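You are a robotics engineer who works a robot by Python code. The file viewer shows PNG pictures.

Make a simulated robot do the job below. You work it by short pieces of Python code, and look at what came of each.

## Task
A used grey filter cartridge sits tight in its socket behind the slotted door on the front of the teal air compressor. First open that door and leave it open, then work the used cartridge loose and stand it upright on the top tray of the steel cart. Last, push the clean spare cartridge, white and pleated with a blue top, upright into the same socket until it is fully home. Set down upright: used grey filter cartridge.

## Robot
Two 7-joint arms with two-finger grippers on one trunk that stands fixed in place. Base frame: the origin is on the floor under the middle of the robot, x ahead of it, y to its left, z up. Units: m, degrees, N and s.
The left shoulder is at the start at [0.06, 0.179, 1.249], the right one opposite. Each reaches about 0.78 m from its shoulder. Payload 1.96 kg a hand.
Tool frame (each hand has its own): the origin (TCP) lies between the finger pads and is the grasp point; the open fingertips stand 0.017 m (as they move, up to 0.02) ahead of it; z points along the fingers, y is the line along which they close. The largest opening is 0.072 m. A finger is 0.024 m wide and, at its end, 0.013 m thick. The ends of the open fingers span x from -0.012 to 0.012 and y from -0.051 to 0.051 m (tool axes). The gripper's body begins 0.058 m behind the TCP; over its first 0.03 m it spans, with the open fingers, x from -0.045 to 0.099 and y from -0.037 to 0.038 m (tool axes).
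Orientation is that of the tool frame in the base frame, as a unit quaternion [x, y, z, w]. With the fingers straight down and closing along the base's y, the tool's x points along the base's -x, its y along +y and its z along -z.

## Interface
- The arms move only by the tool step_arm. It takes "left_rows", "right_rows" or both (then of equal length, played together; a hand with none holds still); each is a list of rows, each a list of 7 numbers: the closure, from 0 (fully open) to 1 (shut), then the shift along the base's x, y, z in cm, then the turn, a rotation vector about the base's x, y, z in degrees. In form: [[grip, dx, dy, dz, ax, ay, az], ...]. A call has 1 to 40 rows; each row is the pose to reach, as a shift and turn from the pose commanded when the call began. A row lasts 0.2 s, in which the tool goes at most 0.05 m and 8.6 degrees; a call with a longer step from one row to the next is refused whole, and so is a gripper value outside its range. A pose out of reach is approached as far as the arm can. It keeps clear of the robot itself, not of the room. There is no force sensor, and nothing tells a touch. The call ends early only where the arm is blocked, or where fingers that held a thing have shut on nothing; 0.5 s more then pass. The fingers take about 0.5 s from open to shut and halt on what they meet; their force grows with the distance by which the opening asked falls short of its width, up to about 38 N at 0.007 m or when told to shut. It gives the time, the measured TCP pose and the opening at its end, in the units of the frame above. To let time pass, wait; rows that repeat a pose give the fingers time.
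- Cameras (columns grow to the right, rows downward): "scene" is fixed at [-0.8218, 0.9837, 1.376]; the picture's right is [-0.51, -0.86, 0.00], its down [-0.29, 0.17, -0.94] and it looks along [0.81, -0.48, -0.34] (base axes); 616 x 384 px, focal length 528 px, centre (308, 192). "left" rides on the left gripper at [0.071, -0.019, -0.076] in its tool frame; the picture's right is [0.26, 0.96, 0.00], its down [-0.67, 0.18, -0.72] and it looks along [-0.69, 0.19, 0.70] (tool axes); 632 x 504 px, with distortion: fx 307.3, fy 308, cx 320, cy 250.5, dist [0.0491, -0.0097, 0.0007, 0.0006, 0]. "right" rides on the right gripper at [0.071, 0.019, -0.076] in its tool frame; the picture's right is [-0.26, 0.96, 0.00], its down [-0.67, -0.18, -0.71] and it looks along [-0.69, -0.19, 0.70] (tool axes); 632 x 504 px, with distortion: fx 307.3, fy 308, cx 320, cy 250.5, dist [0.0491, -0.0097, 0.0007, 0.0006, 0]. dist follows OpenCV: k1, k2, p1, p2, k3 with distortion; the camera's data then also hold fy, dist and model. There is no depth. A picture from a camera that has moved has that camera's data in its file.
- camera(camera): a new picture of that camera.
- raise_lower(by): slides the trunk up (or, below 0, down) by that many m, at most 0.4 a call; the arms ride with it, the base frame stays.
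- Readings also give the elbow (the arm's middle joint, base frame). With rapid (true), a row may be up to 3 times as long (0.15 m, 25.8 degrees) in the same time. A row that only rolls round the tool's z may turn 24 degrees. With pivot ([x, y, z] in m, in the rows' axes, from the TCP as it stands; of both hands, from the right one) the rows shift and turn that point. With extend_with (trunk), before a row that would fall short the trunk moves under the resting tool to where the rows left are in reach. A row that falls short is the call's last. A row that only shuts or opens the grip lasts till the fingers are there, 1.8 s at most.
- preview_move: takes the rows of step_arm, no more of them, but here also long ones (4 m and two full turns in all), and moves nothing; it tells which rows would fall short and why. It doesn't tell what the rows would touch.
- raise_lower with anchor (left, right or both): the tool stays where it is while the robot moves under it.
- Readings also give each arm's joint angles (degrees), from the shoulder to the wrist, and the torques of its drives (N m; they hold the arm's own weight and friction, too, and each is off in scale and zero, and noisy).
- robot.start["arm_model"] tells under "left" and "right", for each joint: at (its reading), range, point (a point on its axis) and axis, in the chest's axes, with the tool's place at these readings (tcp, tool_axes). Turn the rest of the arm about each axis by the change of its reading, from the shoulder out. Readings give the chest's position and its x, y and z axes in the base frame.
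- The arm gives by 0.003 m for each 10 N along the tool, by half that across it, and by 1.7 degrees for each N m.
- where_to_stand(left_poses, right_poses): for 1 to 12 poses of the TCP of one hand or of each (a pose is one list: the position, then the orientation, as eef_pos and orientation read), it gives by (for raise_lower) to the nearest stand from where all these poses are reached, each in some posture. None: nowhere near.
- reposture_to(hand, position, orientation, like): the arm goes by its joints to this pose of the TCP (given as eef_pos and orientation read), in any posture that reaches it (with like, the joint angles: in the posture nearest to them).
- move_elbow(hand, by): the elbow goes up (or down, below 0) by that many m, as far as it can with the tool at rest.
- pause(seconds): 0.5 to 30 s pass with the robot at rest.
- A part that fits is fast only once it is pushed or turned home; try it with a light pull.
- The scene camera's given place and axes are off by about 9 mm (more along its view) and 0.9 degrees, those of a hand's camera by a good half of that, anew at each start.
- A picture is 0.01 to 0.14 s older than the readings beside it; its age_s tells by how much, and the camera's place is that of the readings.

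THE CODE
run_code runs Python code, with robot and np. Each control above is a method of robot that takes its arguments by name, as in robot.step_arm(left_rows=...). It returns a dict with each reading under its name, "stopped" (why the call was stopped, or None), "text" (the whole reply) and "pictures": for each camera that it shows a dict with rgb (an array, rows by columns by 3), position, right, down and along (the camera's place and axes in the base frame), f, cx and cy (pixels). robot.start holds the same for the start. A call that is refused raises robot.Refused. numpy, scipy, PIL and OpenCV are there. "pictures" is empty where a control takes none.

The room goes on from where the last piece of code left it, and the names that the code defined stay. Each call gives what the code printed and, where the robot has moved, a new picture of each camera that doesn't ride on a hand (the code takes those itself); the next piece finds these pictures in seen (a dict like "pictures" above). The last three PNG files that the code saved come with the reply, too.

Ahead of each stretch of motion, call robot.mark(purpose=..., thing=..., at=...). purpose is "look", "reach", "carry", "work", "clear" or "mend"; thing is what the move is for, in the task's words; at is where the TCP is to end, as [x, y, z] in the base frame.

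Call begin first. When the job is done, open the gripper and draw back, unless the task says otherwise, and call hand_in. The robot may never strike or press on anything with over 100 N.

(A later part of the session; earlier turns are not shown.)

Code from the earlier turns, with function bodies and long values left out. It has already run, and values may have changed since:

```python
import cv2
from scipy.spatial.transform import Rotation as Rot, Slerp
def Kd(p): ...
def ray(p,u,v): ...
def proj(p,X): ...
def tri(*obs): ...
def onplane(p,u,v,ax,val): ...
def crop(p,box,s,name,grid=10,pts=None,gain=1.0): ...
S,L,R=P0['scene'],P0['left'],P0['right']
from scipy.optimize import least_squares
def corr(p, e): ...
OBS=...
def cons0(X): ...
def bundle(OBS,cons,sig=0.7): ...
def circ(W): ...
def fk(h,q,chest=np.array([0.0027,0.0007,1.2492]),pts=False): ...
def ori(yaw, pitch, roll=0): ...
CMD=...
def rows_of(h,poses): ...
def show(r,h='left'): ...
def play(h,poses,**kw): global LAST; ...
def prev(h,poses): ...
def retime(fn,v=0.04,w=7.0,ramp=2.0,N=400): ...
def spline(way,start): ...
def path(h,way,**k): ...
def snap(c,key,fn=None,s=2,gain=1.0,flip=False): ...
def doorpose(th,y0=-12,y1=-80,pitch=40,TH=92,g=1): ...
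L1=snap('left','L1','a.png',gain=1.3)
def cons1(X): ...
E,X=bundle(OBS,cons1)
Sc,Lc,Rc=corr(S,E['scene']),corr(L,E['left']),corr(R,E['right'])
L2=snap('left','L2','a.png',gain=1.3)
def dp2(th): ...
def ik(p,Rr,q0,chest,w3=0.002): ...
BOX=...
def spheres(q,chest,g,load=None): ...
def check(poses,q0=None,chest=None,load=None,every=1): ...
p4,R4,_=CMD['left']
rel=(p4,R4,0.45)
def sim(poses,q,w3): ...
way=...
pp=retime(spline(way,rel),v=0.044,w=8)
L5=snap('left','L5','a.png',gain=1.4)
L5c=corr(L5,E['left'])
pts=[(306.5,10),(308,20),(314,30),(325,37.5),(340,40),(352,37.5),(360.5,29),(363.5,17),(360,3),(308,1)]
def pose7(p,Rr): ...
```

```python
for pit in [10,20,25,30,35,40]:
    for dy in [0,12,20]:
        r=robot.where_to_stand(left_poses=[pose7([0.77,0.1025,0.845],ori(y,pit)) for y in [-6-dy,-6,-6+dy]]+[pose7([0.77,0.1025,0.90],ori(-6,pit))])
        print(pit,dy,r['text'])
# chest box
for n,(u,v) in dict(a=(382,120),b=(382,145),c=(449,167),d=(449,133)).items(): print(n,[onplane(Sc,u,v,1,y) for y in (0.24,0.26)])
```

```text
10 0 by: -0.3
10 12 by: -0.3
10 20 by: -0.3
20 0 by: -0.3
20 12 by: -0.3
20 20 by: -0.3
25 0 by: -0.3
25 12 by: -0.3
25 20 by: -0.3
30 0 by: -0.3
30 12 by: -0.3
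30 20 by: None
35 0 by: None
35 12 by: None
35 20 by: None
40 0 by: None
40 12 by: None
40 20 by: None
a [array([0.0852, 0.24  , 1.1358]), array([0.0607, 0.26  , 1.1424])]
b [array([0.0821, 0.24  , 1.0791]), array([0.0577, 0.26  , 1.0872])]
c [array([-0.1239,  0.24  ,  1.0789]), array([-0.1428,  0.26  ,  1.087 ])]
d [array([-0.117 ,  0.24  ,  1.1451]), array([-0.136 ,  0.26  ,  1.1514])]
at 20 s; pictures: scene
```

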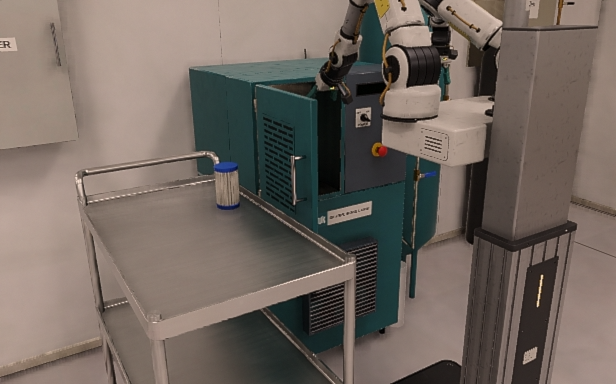

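```python
robot.mark(purpose='reach',thing='used grey filter cartridge',at=[0.53,0.115,0.88])
r=robot.raise_lower(by=-0.24);LAST=r
CMD['left'][0]=CMD['left'][0]+[0,0,-0.24];CMD['right'][0]=CMD['right'][0]+[0,0,-0.24]
show(r);show(r,'right')
L6=snap('left','L6','a.png',gain=1.6)
crop(L6,(270,90,400,250),7,'b.png',gain=2.0)
```

```text
t 23.2 stopped None pos [0.53   0.1149 0.8822] err mm [ 0.  -0.1  2.2] rot err [ 0.03  0.03 -0.07] w 0.0696
  q [-2.7, 20.8, 6.2, 123.7, 19.1, -10.1, -18.7] tau [-0.01, -9.72, 0.09, -4.96, -0.24, -0.79, -0.02] elbow [0.1889, 0.1697, 1.25] chest [0.0024, -0.0001, 1.0093]
t 23.2 stopped None pos [ 0.4857 -0.3231  0.8997] err mm [1.3 0.1 0.7] rot err [-0.    0.11  0.  ] w 0.0719
  q [-28.6, 54.0, -71.1, 92.5, -127.0, -73.2, 127.9] tau [-0.52, -11.54, -6.09, -3.47, 0.07, 0.08, -0.01] elbow [0.2706, -0.0975, 1.1613] chest [0.0024, -0.0001, 1.0093]
at 23 s; pictures: scene, a.png, b.png
```

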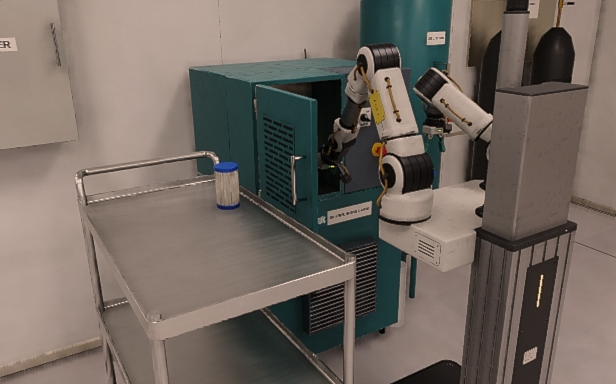

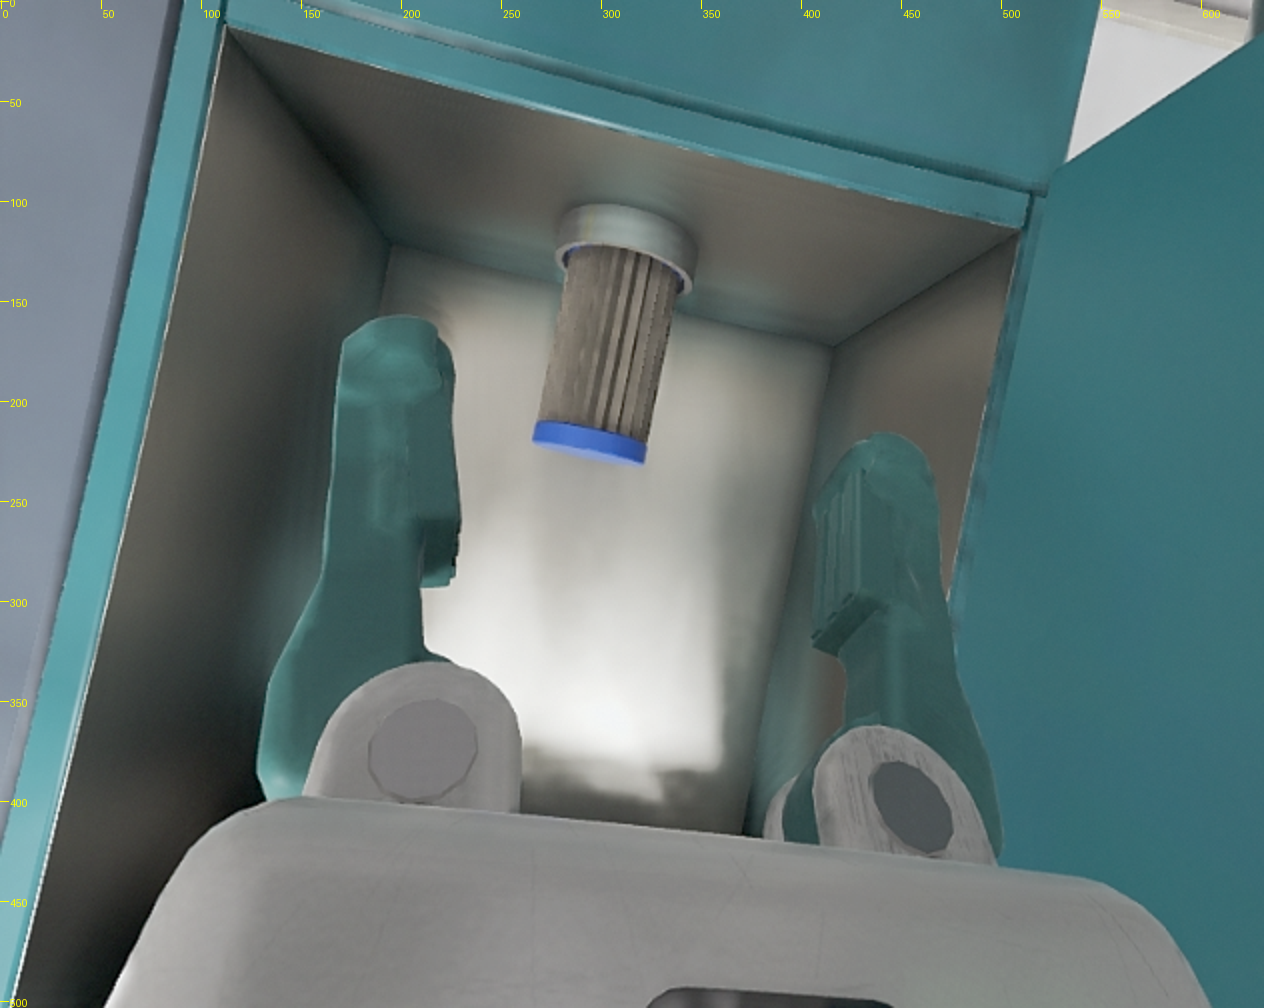

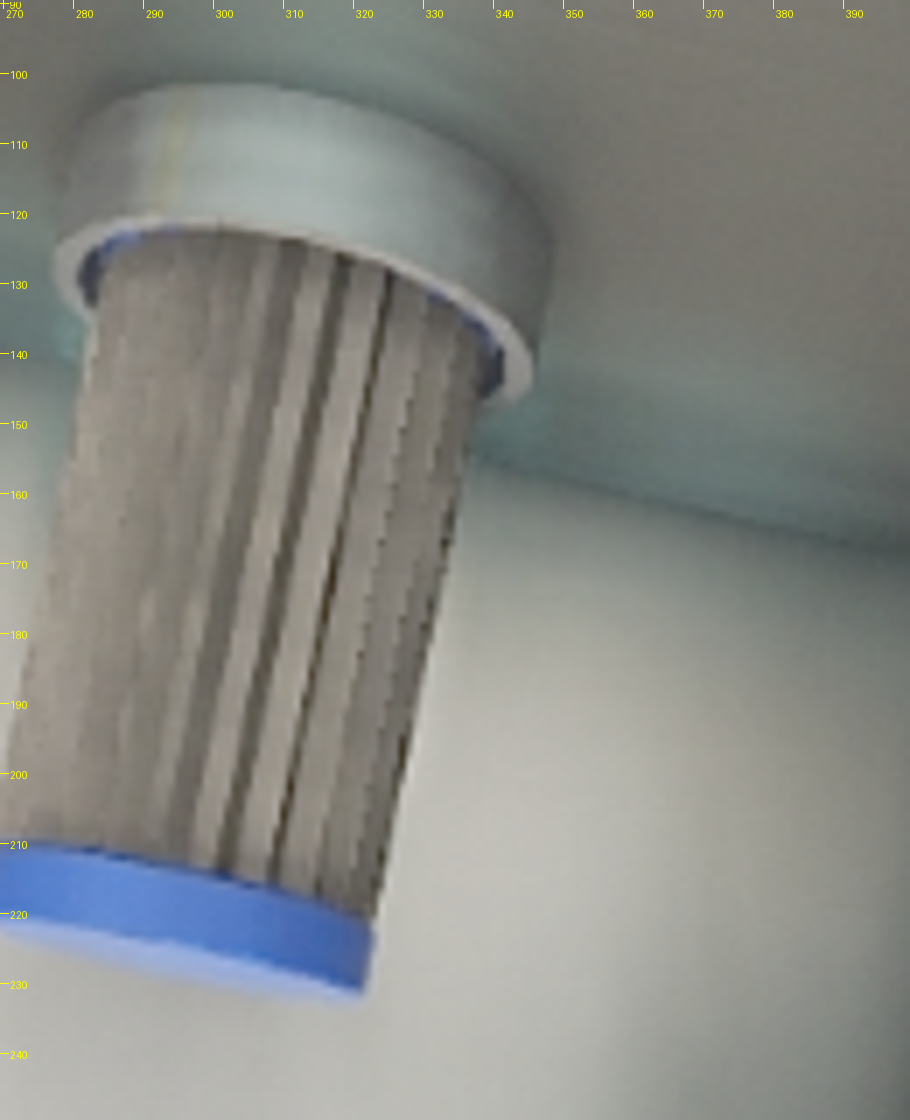

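```python
def sub(p,u,v,w=3):
    g=cv2.cvtColor(p['rgb'],cv2.COLOR_RGB2GRAY).astype(np.float32)
    c=cv2.cornerSubPix(g,np.array([[[u,v]]],np.float32),(w,w),(-1,-1),(3,40,0.01))[0,0]
    if np.hypot(c[0]-u,c[1]-v)>1.8: c=(u,v)
    return (p,float(c[0]),float(c[1]))
OBS['swTR']=[OBS['swTR'][0],sub(R,515.6,276.5),sub(L1,104,272.5),sub(L2,20.3,332.5)]
OBS['swBL']=[OBS['swBL'][0],sub(R,559.8,215.2),sub(L1,203.3,208),sub(L2,168,237.3)]
OBS['swTL']=[OBS['swTL'][0],sub(R,601.8,263.8),sub(L2,144,358.5)]
OBS['swBR']=[sub(L1,118.7,189.7),sub(L2,40.7,209.5)]
OBS['bayBL']=[(L5,448,13),(L6,416,173)]
OBS['openBR']=[(S,339.7,190),(L6,112.5,12.5)]
OBS['openTR']=[(S,340.3,78.7),(L5,70,232)]
for k in ['swTR','swBL','swTL','swBR']: print(k,[o[1:] for o in OBS[k]])
# handle bar between the pads in L2: lies in the tool's y=0 plane
p2=np.array([0.6221,-0.045,0.949]);R2=Rot.from_rotvec([-0.23,-0.06,-0.01],degrees=True)*ori(-12,40)
def cons2(X):
    r=cons1(X)
    h=(X['hbot']+X['htop'])/2
    r.append(R2.inv().apply(h-p2)[1]/0.001)
    return r
E,X=bundle(OBS,cons2,sig=0.6)
def bluecont(p,box,thr=None):
    x0,y0,x1,y1=box;a=p['rgb'][y0:y1,x0:x1].astype(np.float32)
    a=cv2.resize(a,None,fx=4,fy=4,interpolation=cv2.INTER_CUBIC)
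    m=a[...,2]-np.maximum(a[...,0],a[...,1])
    if thr is None: thr=0.45*np.median(m[m>20])
    cs,_=cv2.findContours((m>thr).astype(np.uint8),cv2.RETR_EXTERNAL,cv2.CHAIN_APPROX_NONE)
    c=max(cs,key=cv2.contourArea)[:,0].astype(float)
    ok=(c[:,0]>2)&(c[:,1]>2)&(c[:,0]<a.shape[1]-3)&(c[:,1]<a.shape[0]-3)
    return ((c[ok]+.5)/4-.5+[x0,y0])[::4]
ANG=np.linspace(0,2*np.pi,72,endpoint=False)
def ring(c,r,z): return np.c_[c[0]+r*np.cos(ANG),c[1]+r*np.sin(ANG),np.full(len(ANG),z)]
def hulld(uv,pts):
    H=uv[cv2.convexHull(uv.astype(np.float32),returnPoints=False)[:,0]]
    e=np.roll(H,-1,0)-H;n=np.c_[e[:,1],-e[:,0]];n/=np.linalg.norm(n,axis=1)[:,None]+1e-12
    if ((H.mean(0)-H)*n).sum()>0:n=-n
    return ((pts[:,None]-H[None])*n[None]).sum(2).max(1)
def fitcap(views,x0,fix={}):
    def full(x):
        x=x.copy()
        for k,v in fix.items(): x[k]=v
        return x
    def f(x):
        x=full(x)
        return np.concatenate([hulld(proj(p,np.r_[ring(x,x[3],x[2]),ring(x,x[3],x[2]-x[4])]),c) for p,c in views])
    s=least_squares(f,np.array(x0,float),x_scale=0.001,loss='soft_l1',f_scale=0.5)
    print('fit',full(s.x),'rms',np.sqrt(np.mean(s.fun**2)),'med',np.median(abs(s.fun)))
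    return full(s.x)
cl=lambda p:corr(p,E[p['name']])
V=[(cl(L5),bluecont(L5,(295,0,380,50))),(cl(L6),bluecont(L6,(255,200,335,240)))]
U=fitcap(V,[0.77,0.1025,0.872,0.0325,0.01])
VS=[(cl(L),bluecont(L,(335,149,420,225))),(cl(S),bluecont(S,(208,155,245,178)))]
SP=fitcap(VS,[0.479,0.461,0.971,0.0325,0.01])
```

```text
swTR [(370.6, 106.3), (515.955810546875, 276.7333068847656), (103.90658569335938, 272.5346374511719), (19.955415725708008, 332.6714782714844)]
swBL [(355.2, 127.2), (559.5321655273438, 215.1856689453125), (202.7018280029297, 207.965576171875), (167.75595092773438, 237.54495239257812)]
swTL [(355.2, 108.3), (602.0196533203125, 264.3873596191406), (144.16510009765625, 358.6376647949219)]
swBR [(118.70611572265625, 189.3902130126953), (40.83366775512695, 209.42713928222656)]
cost 15.07302476160304 63
scene [ 0.0015 -0.0018 -0.0007] [0.3114 0.5409 1.057 ]
left [-0.0008 -0.0004  0.0032] [ 0.1517  0.0031 -0.3538]
right [-0.0007  0.0016  0.0042] [-0.0221 -0.0231  0.323 ]
labTL [ 0.6785 -0.0035  0.6696] [0.0016 0.0016 0.0024]
labBL [ 0.6778 -0.0034  0.6168] [0.0017 0.0016 0.0026]
labTR [ 0.6779 -0.2076  0.67  ] [0.0018 0.0019 0.0025]
labBR [ 0.6774 -0.2075  0.6165] [0.0019 0.0019 0.0027]
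swTL [ 0.6785 -0.1271  1.0327] [0.0015 0.0012 0.0018]
swTR [ 0.6784 -0.1927  1.0324] [0.0014 0.0013 0.0018]
swBL [ 0.6784 -0.1266  0.9671] [0.0015 0.0011 0.0017]
doorBR [ 0.6571 -0.0724  0.7311] [0.0019 0.0018 0.0029]
hbot [ 0.6197 -0.0443  0.8724] [0.0016 0.001  0.0018]
post [ 0.6557 -0.0448  0.8813] [0.0019 0.0017 0.0024]
spare [0.4779 0.4589 0.9725] [0.002  0.0014 0.0025]
slotTL [0.6549 0.2158 1.0657] [0.0015 0.0013 0.0017]
slotT1 [0.6547 0.1558 1.0656] [0.0015 0.0014 0.0017]
slotBR [0.6543 0.0239 0.8169] [0.0013 0.0011 0.0019]
slotB2 [0.6546 0.1166 0.8173] [0.0013 0.0012 0.002 ]
htop [ 0.6196 -0.0443  1.0076] [0.0016 0.001  0.0018]
slotTR [0.6544 0.0237 1.0656] [0.0013 0.0011 0.0018]
swBR [ 0.6774 -0.1911  0.9667] [0.0026 0.0023 0.0017]
bayBL [0.8817 0.2628 0.7389] [0.0033 0.0017 0.0024]
openBR [ 0.664  -0.0506  0.7469] [0.0151 0.01   0.009 ]
openTR [ 0.671  -0.0575  1.1439] [0.0096 0.0065 0.0018]
fit [0.783  0.1001 0.8608 0.0322 0.0113] rms 0.30683137732369264 med 0.19861263746232705
fit [0.4807 0.4594 0.9722 0.0318 0.0096] rms 0.36992456329840495 med 0.2603058491895888
at 23 s; pictures: none, as the robot has not moved
```

```python
BOX['low']=([0.677,-0.33,0.1],[1.2,0.28,0.741]);BOX['back']=([0.875,-0.33,0.1],[1.2,0.28,1.16])
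G=np.array([0.784,0.100,0.836])
for pit in [20,25]:
  for tw in [10,15,20,25]:
    print(pit,tw,end=' ')
    prev('left',[(G+[-0.09,0.009,0.02],ori(-6,pit),0),(G,ori(-6,pit),0),(G,ori(-6+tw,pit),0),(G,ori(-6-tw,pit),0),(G+[0,0,0.05],ori(-6,pit),0),(G+[0,0,-0.015],ori(-6,pit),0)])
preU=(G+[-0.075,0.008,0.015],ori(-6,24),0)
pp=path('left',[preU],v=0.035,w=6)
check(pp+[(G,ori(-6,22),0),(G,ori(9,22),0),(G,ori(-21,22),0)])
```

```text
20 10 every row is in reach
20 15 every row is in reach
20 20 every row is in reach
20 25 every row is in reach
25 10 every row is in reach
25 15 every row is in reach
25 20 every row is in reach
25 25 every row is in reach
0 [0.538 0.115 0.879] [ -3  23   6 122  17 -11 -17] e0.0 clr 0.057 elbow-door
1 [0.56  0.114 0.875] [ -3  27   6 118  13 -13 -13] e0.0 clr 0.052 elbow-door
2 [0.59  0.113 0.87 ] [ -4  33   4 112   9 -16  -9] e0.0 clr 0.051 elbow-door
3 [0.62  0.111 0.865] [ -5  38   3 105   5 -19  -6] e0.0 clr 0.051 elbow-door
4 [0.649 0.11  0.861] [ -5  44   2  98   3 -21  -4] e0.0 clr 0.050 elbow-door
5 [0.679 0.109 0.856] [ -5  50   1  90   2 -22  -2] e0.0 clr 0.046 upper-door
6 [0.702 0.108 0.852] [ -6  54   1  84   1 -23  -2] e0.0 clr 0.045 upper-door
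7 [0.709 0.108 0.851] [ -6  56   1  81   1 -23  -2] e0.0 clr 0.045 upper-door
8 [0.784 0.1   0.836] [ -7  76  -2  46  -1 -10   3] e0.0 clr 0.022 cam-low
9 [0.784 0.1   0.836] [-15  79 -10  40  80 -16 -62] e0.1 clr 0.021 cam-low
10 [0.784 0.1   0.836] [  13   84   41   41   65    6 -113] e0.0 clr -0.017 upper-door
at 23 s; pictures: scene
```

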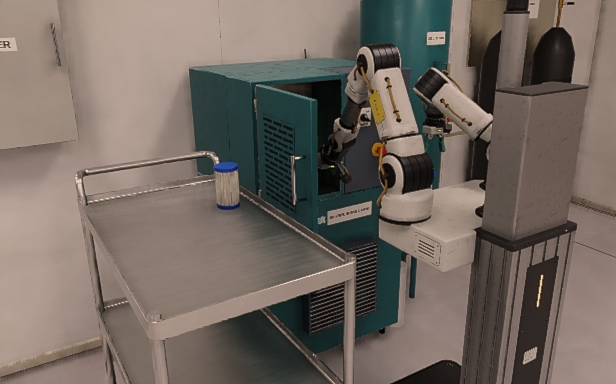

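```python
PIT=20;YAW=-5
preU=(G+[-0.075,0.0066,0.012],ori(YAW,PIT+3),0)
pp=path('left',[preU],v=0.035,w=6)
robot.mark(purpose='reach',thing='used grey filter cartridge',at=list(G))
play('left',pp)
L7=snap('left','L7','a.png',gain=1.5)
```

```text
t 25.2 stopped None pos [0.7076 0.1064 0.8475] err mm [-1.4 -0.2 -0.5] rot err [0.24 0.02 0.07] w 0.0696
  q [0.5, 56.1, 10.3, 82.9, 8.3, -26.2, -15.5] tau [-0.76, -16.35, 0.61, -4.85, -0.25, -1.03, -0.05] elbow [0.3027, 0.1751, 1.1328] chest [0.0035, -0.0005, 1.0102]
at 25 s; pictures: scene, a.png
```

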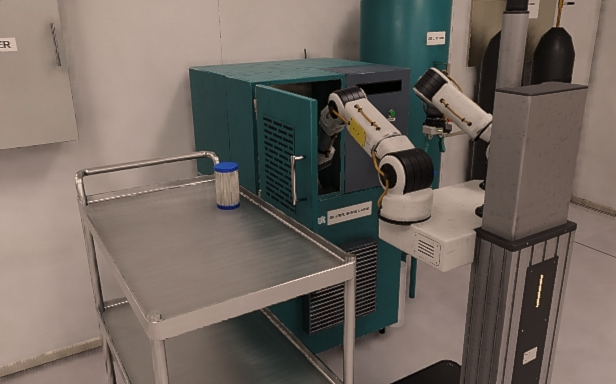

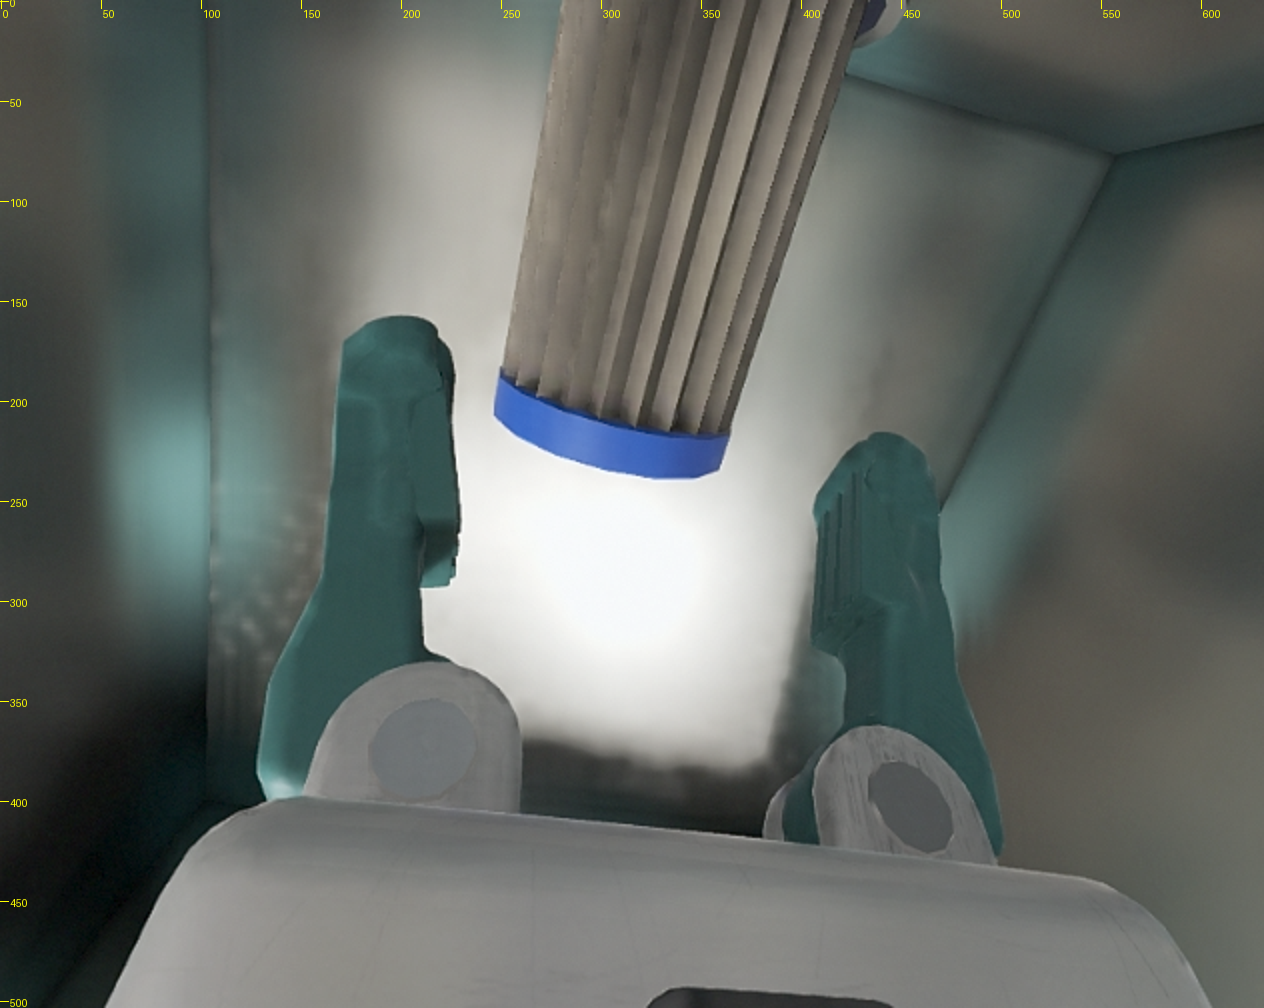

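```python
def polyd(uv,pts):
    a=uv;e=np.roll(uv,-1,0)-uv
    t=np.clip(((pts[:,None]-a[None])*e[None]).sum(2)/((e**2).sum(1)+1e-12),0,1)
    return np.linalg.norm(pts[:,None]-a[None]-t[...,None]*e[None],axis=2).min(1)
def capres(p,c,x):
    lo=proj(p,ring(x,x[3],x[2]-x[4]));hi=proj(p,ring(x,x[3],x[2]))
    a=hulld(np.r_[lo,hi],c);b=polyd(lo,c)
    return np.where((a<0)&(b<-a),-b,a)
def fitcap(views,x0,fix={}):
    def full(x):
        x=x.copy()
        for k,v in fix.items(): x[k]=v
        return x
    f=lambda x:np.concatenate([capres(p,c,full(x)) for p,c in views])
    s=least_squares(f,np.array(x0,float),x_scale=0.001,loss='soft_l1',f_scale=0.5)
    print('fit',full(s.x),'rms',np.sqrt(np.mean(s.fun**2)),'med',np.median(abs(s.fun)))
    return full(s.x)
OBS['bayBL'].append((L7,557,77))
E,X=bundle(OBS,cons2,sig=0.6)
CU=[(L5,bluecont(L5,(295,0,380,50))),(L6,bluecont(L6,(255,200,335,240))),(L7,bluecont(L7,(235,170,380,250)))]
U=fitcap([(cl(p),c) for p,c in CU],U)
fitcap([(cl(p),c) for p,c in CU[1:]],U)
fitcap([(cl(p),c) for p,c in CU[2:]],U,{3:0.032})
pts=np.r_[proj(cl(L6),ring(U,0.039,0.739)),proj(cl(L6),ring(U,0.039,0.759)),proj(cl(L6),ring(U,0.034,0.759)),proj(cl(L6),ring(U,0.032,U[2]))][::2]
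crop(L6,(255,90,365,240),7,'b.png',gain=1.5,pts=pts)
```

```text
cost 20.03116695426131 65
scene [ 0.0026 -0.0016 -0.0028] [0.2039 0.5126 0.9878]
left [-0.001  -0.0022  0.0024] [ 0.3874  0.3    -0.4598]
right [-0.0001 -0.0001  0.0054] [ 0.0679 -0.0399  0.1732]
labTL [ 0.6769 -0.0028  0.6657] [0.0015 0.0015 0.0021]
labBL [ 0.6762 -0.0027  0.6127] [0.0016 0.0016 0.0023]
labTR [ 0.6769 -0.2073  0.6661] [0.0017 0.0018 0.0022]
labBR [ 0.6764 -0.2071  0.6124] [0.0018 0.0019 0.0023]
swTL [ 0.6775 -0.1263  1.0297] [0.0014 0.0011 0.0015]
swTR [ 0.6778 -0.1917  1.0296] [0.0013 0.0013 0.0015]
swBL [ 0.6772 -0.126   0.9644] [0.0015 0.0011 0.0015]
doorBR [ 0.6557 -0.0719  0.7277] [0.0019 0.0017 0.0026]
hbot [ 0.618  -0.0442  0.87  ] [0.0015 0.001  0.0016]
post [ 0.6544 -0.0442  0.8781] [0.0018 0.0017 0.0022]
spare [0.4753 0.4598 0.9698] [0.0018 0.0014 0.0023]
slotTL [0.6537 0.2166 1.0629] [0.0014 0.0013 0.0015]
slotT1 [0.6537 0.1566 1.0629] [0.0014 0.0014 0.0015]
slotBR [0.6537 0.0241 0.8132] [0.0012 0.0011 0.0014]
slotB2 [0.6535 0.1172 0.8135] [0.0012 0.0012 0.0015]
htop [ 0.618  -0.044   1.0046] [0.0015 0.001  0.0015]
slotTR [0.6538 0.024  1.0626] [0.0012 0.0011 0.0016]
swBR [ 0.6759 -0.1896  0.9641] [0.0024 0.0022 0.0015]
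bayBL [0.8777 0.2639 0.7345] [0.0021 0.0016 0.0016]
openBR [ 0.6697 -0.0548  0.7405] [0.0149 0.0098 0.0088]
openTR [ 0.6688 -0.0556  1.1411] [0.0096 0.0064 0.0016]
fit [0.7815 0.1012 0.8572 0.0319 0.0111] rms 0.4445547694455085 med 0.19998886241042918
fit [0.782  0.1014 0.8573 0.0321 0.0112] rms 0.38818464728930924 med 0.16024661477251534
fit [0.7814 0.1014 0.8571 0.032  0.0111] rms 0.39995259582860526 med 0.15517405801662468
at 25 s; pictures: b.png
```

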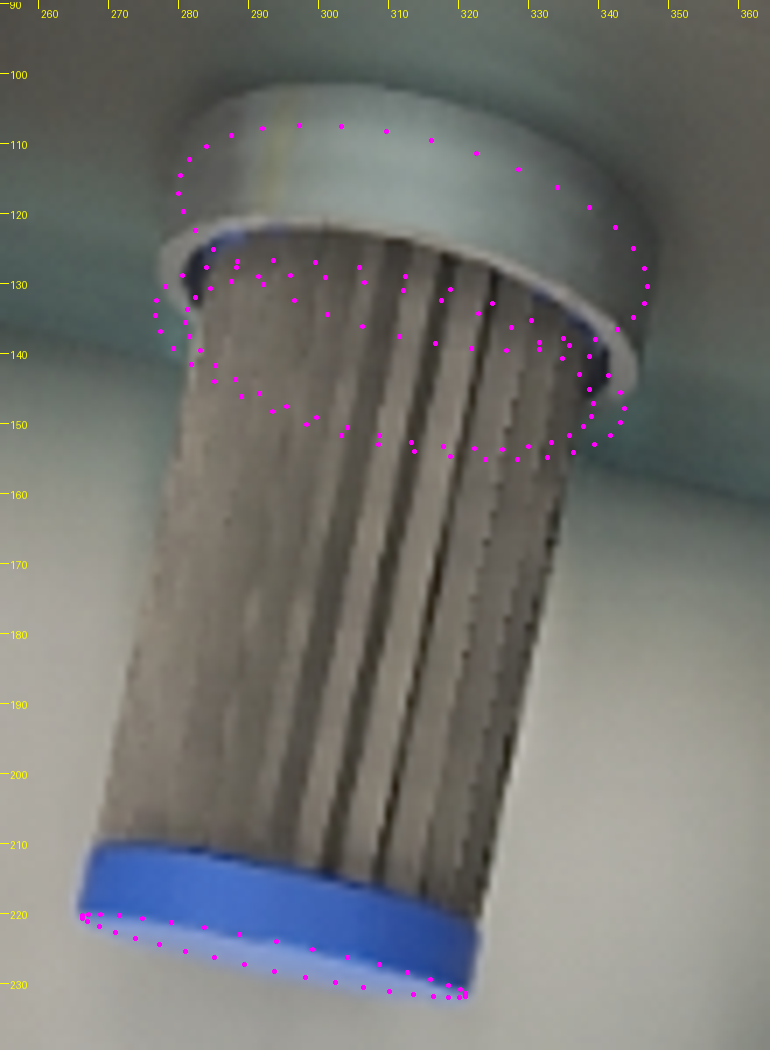

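```python
def tcp(r=None):
    r=r or LAST
    return np.array(r['left_eef_pos']),Rot.from_quat(r['left_orientation'])
p7,R7=tcp()
T=lambda pts:proj(cl(L7),p7+R7.apply(np.array(pts,float)))
pts=T([(x,y,z) for x in (-.01,0,.01) for y in (-.0355,.0355) for z in (-.015,0,.015)])
crop(L7,(150,140,490,350),3,'a.png',gain=1.6,pts=pts,grid=20)
d=ori(0,40).inv().apply([0,0,1])
crop(L2,(250,140,420,350),5,'b.png',gain=1.3,pts=T([d*s for s in np.linspace(-.03,.03,7)]),grid=20)
print(R7.inv().apply(np.r_[U[:2],0.832]-p7))
```

```text
[-0.0147  0.0011  0.0743]
at 25 s; pictures: a.png, b.png
```

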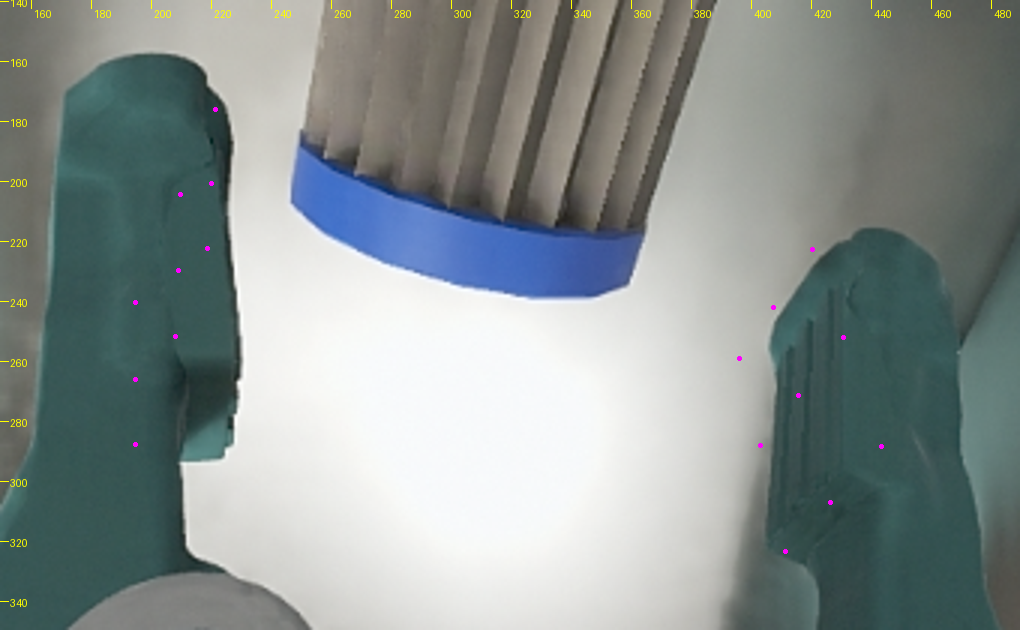

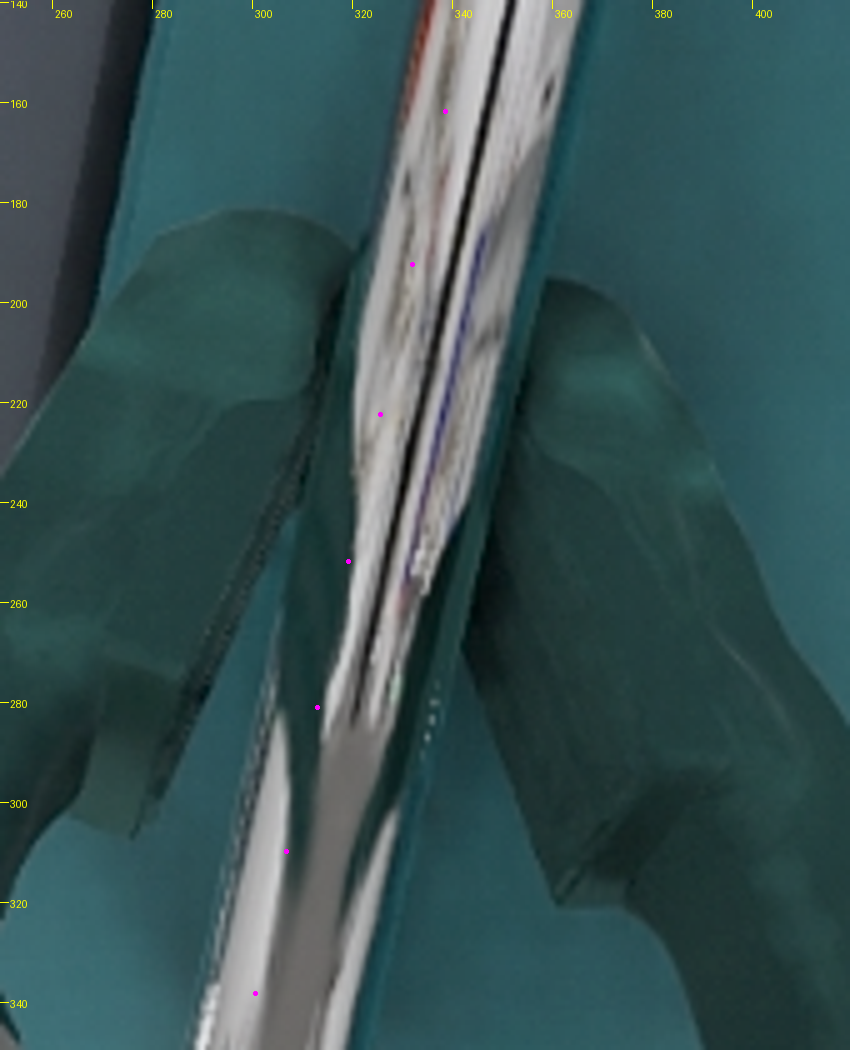

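```python
# camera in the tool frame
LT=dict(L7);LT['position']=R7.inv().apply(L7['position']-p7)
for k in ['right','down','along']: LT[k]=R7.inv().apply(L7[k])
print(LT['position'],LT['right'],LT['down'],LT['along'])
def bundle2(OBS,cons,sig=0.6,quiet=True):
    names=list(OBS); cams=['scene','left','right']
    x0=np.concatenate([np.concatenate([E[c] for c in cams])]+[tri(*OBS[n])[0] for n in names])
    def f(x):
        E_={c:x[6*i:6*i+6] for i,c in enumerate(cams)}
        X={n:x[18+3*i:21+3*i] for i,n in enumerate(names)}
        r=list(E_['scene']/np.array([.005,.005,.009,.009,.009,.009]))
        for c in cams[1:]: r+=list(E_[c]/np.array([.003,.003,.004,.005,.005,.005]))
        cache={}
        for n in names:
            for p,u,v in OBS[n]:
                if id(p) not in cache: cache[id(p)]=corr(p,E_[p['name']])
                r+=list((proj(cache[id(p)],X[n])[0]-[u,v])/(sig*(2 if p is L2 else 1)))
        r+=cons(X)
        u,v=proj(corr(LT,E_['left']),[0,0,0])[0]
        r.append((u-(350.5+(v-140)*(306.5-350.5)/205))/0.8)
        return np.array(r)
    s=least_squares(f,x0,x_scale=0.01);x=s.x
    E_={c:x[6*i:6*i+6] for i,c in enumerate(cams)}
    X={n:x[18+3*i:21+3*i] for i,n in enumerate(names)}
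    print('cost',s.cost,len(s.fun)-len(x))
    for c in E_: print(c,E_[c][:3],np.degrees(E_[c][3:]))
    for n in ['hbot','spare','bayBL']: print(n,X[n])
    return E_,X
E,X=bundle2(OBS,cons1)
U=fitcap([(cl(p),c) for p,c in CU],U)
fitcap([(cl(p),c) for p,c in CU[2:]],U,{3:0.032})
CS=[(L,bluecont(L,(335,149,420,225))),(S,bluecont(S,(208,155,245,178)))]
SP=fitcap([(cl(p),c) for p,c in CS],SP)
print(R7.inv().apply(np.r_[U[:2],0.832]-p7))
```

```text
[ 0.0709 -0.0185 -0.0751] [0.2633 0.9648 0.0004] [-0.6743  0.1844 -0.7151] [-0.6899  0.1881  0.699 ]
cost 19.6386967010339 65
scene [ 0.0033 -0.0016 -0.0019] [0.2081 0.5566 0.9977]
left [-0.0033 -0.0028  0.0021] [ 0.402   0.3026 -0.4438]
right [-0.0017 -0.0002  0.0054] [ 0.0568 -0.1083  0.17  ]
hbot [ 0.6175 -0.0464  0.8699]
spare [0.4754 0.4576 0.9694]
bayBL [0.8774 0.2615 0.7345]
fit [0.7813 0.0989 0.857  0.0319 0.0111] rms 0.4350177168757898 med 0.18792879347890967
fit [0.7814 0.099  0.857  0.032  0.0111] rms 0.402033783009898 med 0.15659837111606073
fit [0.4813 0.46   0.9685 0.0347 0.0086] rms 0.8913259635329301 med 0.691162191875673
[-0.0147 -0.0012  0.0742]
at 25 s; pictures: none, as the robot has not moved
```

```python
G=np.array([0.7843,0.099,0.833]);RG=ori(YAW,PIT)
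robot.mark(purpose='reach',thing='used grey filter cartridge',at=list(G))
r8=play('left',path('left',[(G,RG,0)],v=0.02,ramp=2))
L8=snap('left','L8','a.png',gain=1.5)
if not r8['stopped'] and np.linalg.norm(tcp()[0]-G)<0.004:
    r9=play('left',[(G,RG,1)])
    L9=snap('left','L9','b.png',gain=1.5)
```

```text
t 26.9 stopped None pos [0.7828 0.0993 0.8371] err mm [-1.5  0.3  4.1] rot err [-0.05 -0.11  0.07] w 0.0704
  q [-3.1, 74.9, 7.8, 49.2, 10.5, -14.7, -17.1] tau [-0.46, -15.22, 0.37, -4.17, -0.15, -0.12, 0.0] elbow [0.3303, 0.1571, 1.0465] chest [0.0026, 0.0006, 1.0089]
at 27 s; pictures: scene, a.png
```

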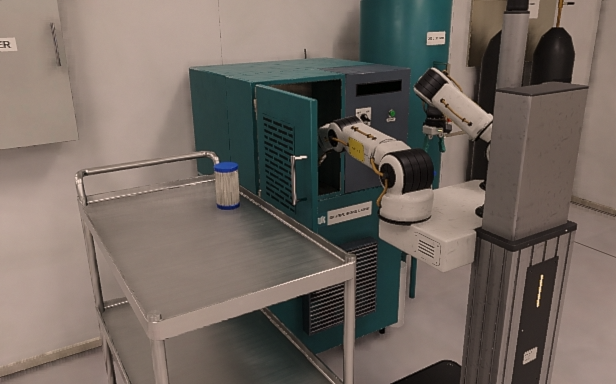

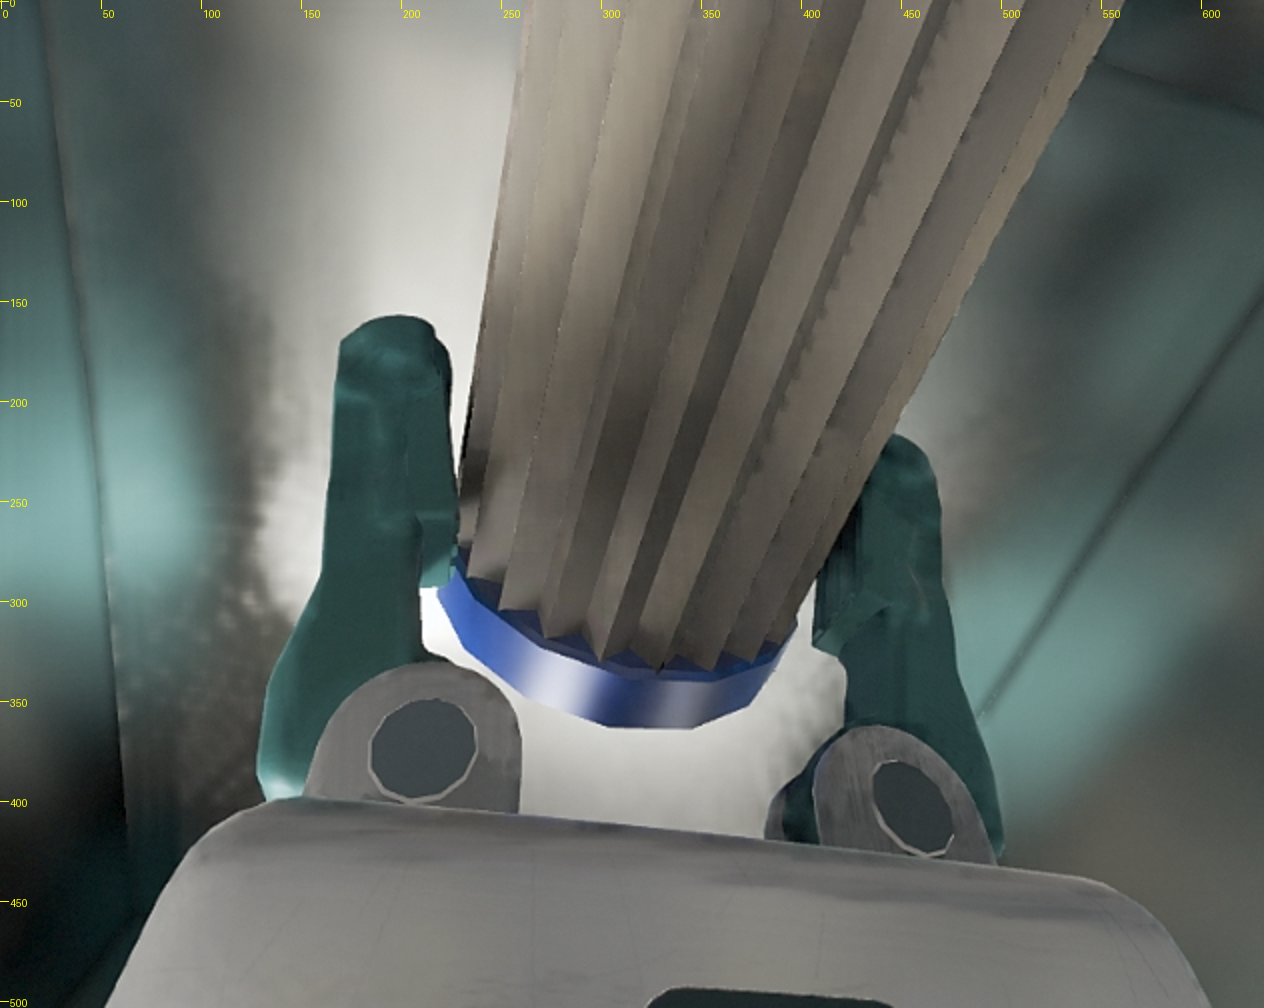

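```python
c8=bluecont(L8,(228,280,400,375))
fitcap([(cl(L8),c8)],U,{3:0.032,4:0.0111})
G=np.array([0.7838,0.099,0.836])
r9=play('left',[(G,RG,1)]*4)
L9=snap('left','L9','b.png',gain=1.5)
fitcap([(cl(L9),bluecont(L9,(235,280,400,375)))],U,{3:0.032,4:0.0111})
```

```text
fit [0.7893 0.0958 0.861  0.032  0.0111] rms 4.216075094153699 med 1.3260456599721286
t 27.8 stopped None pos [0.7825 0.0992 0.8368] err mm [-1.3  0.2  0.8] rot err [-0.01 -0.02 -0.19] w 0.0701
  q [-3.2, 74.6, 7.7, 49.8, 10.5, -15.0, -17.1] tau [-0.34, -17.31, 0.36, -5.85, -0.24, -0.75, 0.01] elbow [0.3288, 0.1636, 1.0513] chest [0.0025, -0.0008, 1.0081]
fit [0.789  0.0955 0.8609 0.032  0.0111] rms 3.665871607190764 med 1.2045901968911883
at 28 s; pictures: scene, b.png
```

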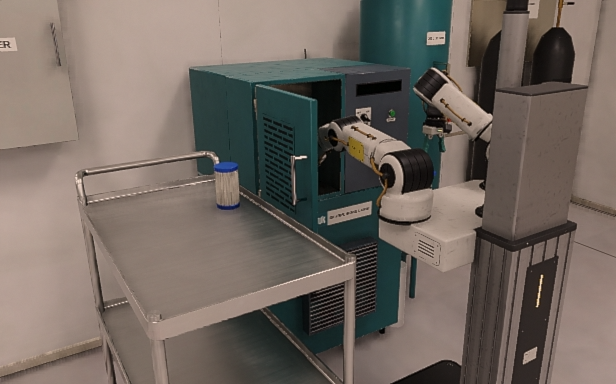

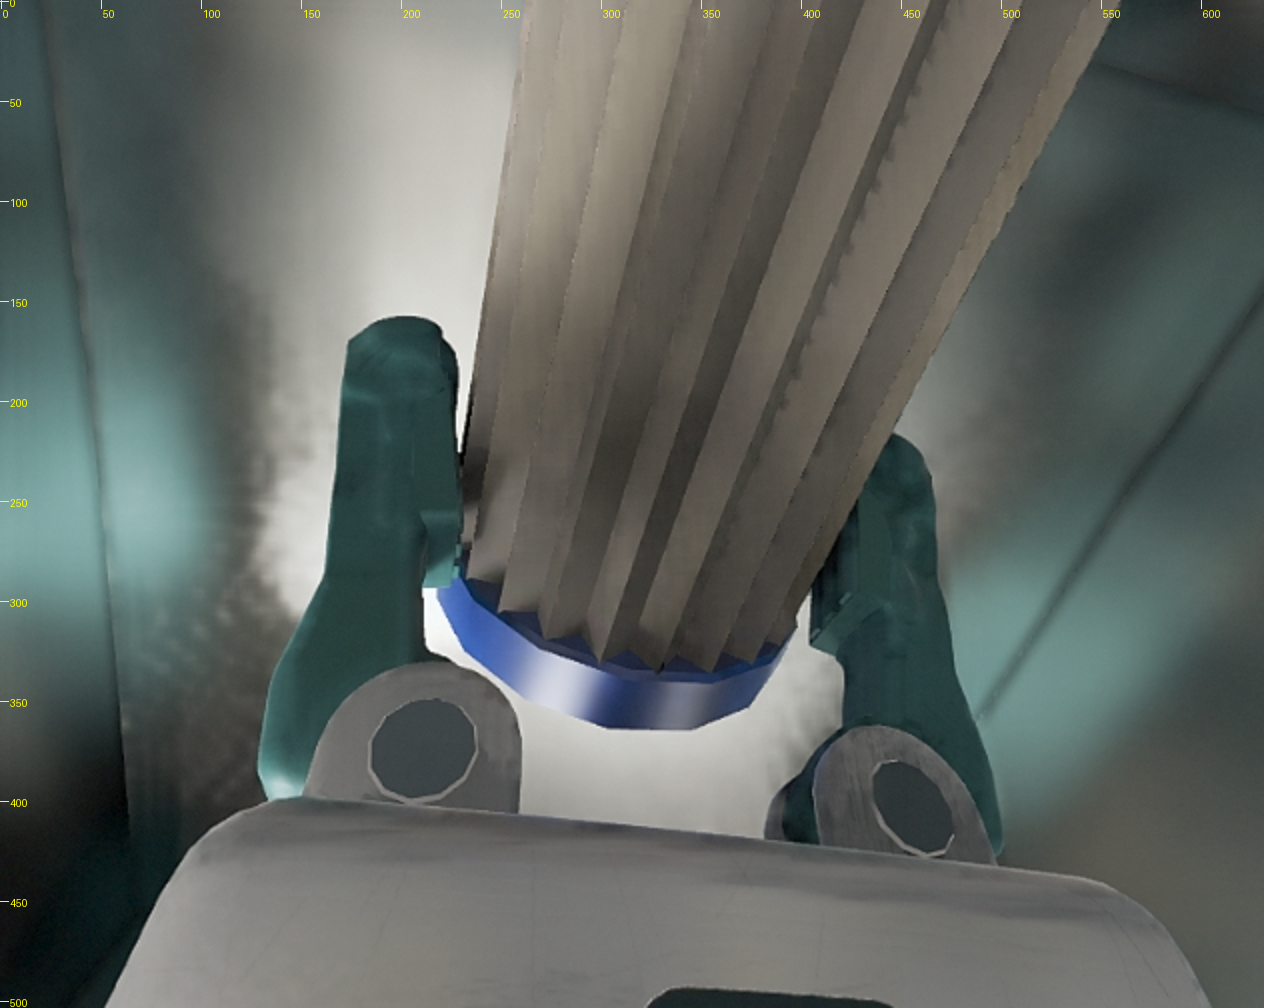

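```python
r=robot.camera(camera='left');print([k for k in r])
r=robot.pause(seconds=0.5);LAST=r;show(r)
L9=snap('left','L9')
pts=np.r_[proj(cl(L9),ring(U,0.032,U[2])),proj(cl(L9),ring(U,0.032,U[2]-U[4]))]
crop(L9,(150,140,490,400),3,'a.png',gain=1.6,pts=pts,grid=20)
```

```text
['stopped', 'text', 'taken', 'pictures']
t 28.3 stopped None pos [0.7825 0.0992 0.8368] err mm [-1.3  0.2  0.8] rot err [-0.01 -0.11 -0.18] w 0.0701
  q [-3.2, 74.6, 7.7, 49.8, 10.5, -14.9, -17.1] tau [-0.52, -17.25, 0.02, -5.96, -0.17, -0.98, -0.05] elbow [0.3288, 0.1636, 1.0513] chest [0.0025, -0.0008, 1.0081]
at 28 s; pictures: scene, a.png
```

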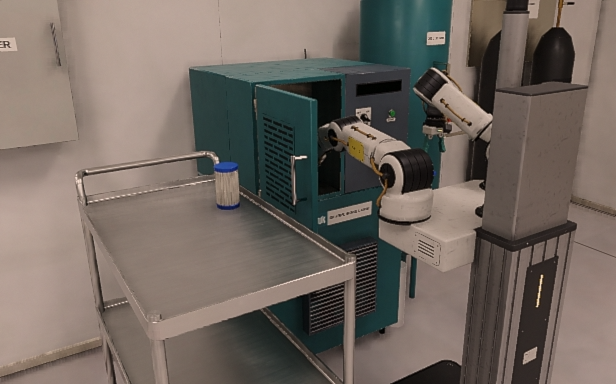

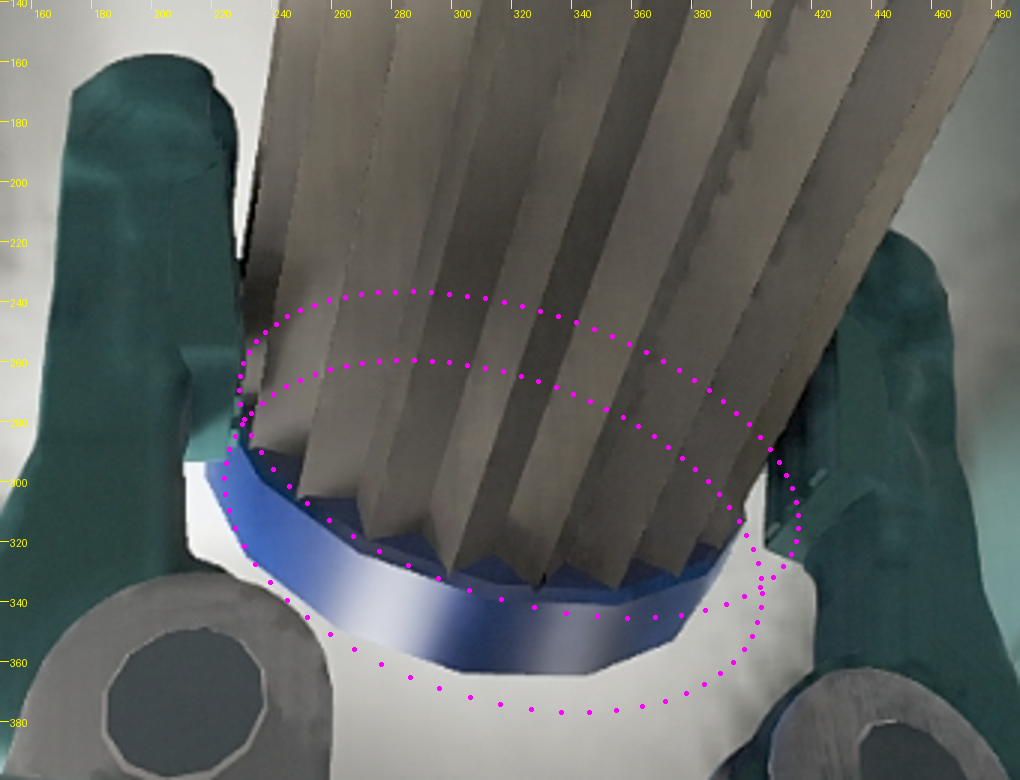

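```python
LTc=corr(LT,E['left'])
def sym(a,b):
    s=least_squares(lambda x:np.r_[proj(LTc,x*[1,-1,1])[0]-a,proj(LTc,x)[0]-b],[0,0.03,0]);return s.x,s.fun
print('rear low',sym((228,258),(432,297)))
print('rear up',sym((225,288),(407,323)))
print('front low',sym((217,185),(433,236)))
print('pin',sym((211.3,374.5),(455.5,403.5)))
crop(L9,(200,0,632,380),3,'a.png',gain=1.8,grid=20)
crop(L7,(380,200,490,350),7,'b.png',gain=1.8)
crop(L7,(150,150,260,300),7,'c.png',gain=1.8)
```

```text
rear low (array([ 0.0092,  0.0289, -0.0181]), array([-0.0945,  0.5176,  0.1108, -0.5882]))
rear up (array([-0.0058,  0.029 , -0.0171]), array([-0.3531,  2.199 ,  0.4224, -2.4652]))
front low (array([0.0082, 0.0385, 0.012 ]), array([-0.1855,  0.8003,  0.2062, -0.9221]))
pin (array([ 0.0096,  0.0258, -0.0472]), array([-0.0097,  0.0947,  0.0145, -0.1099]))
at 28 s; pictures: a.png, b.png, c.png
```

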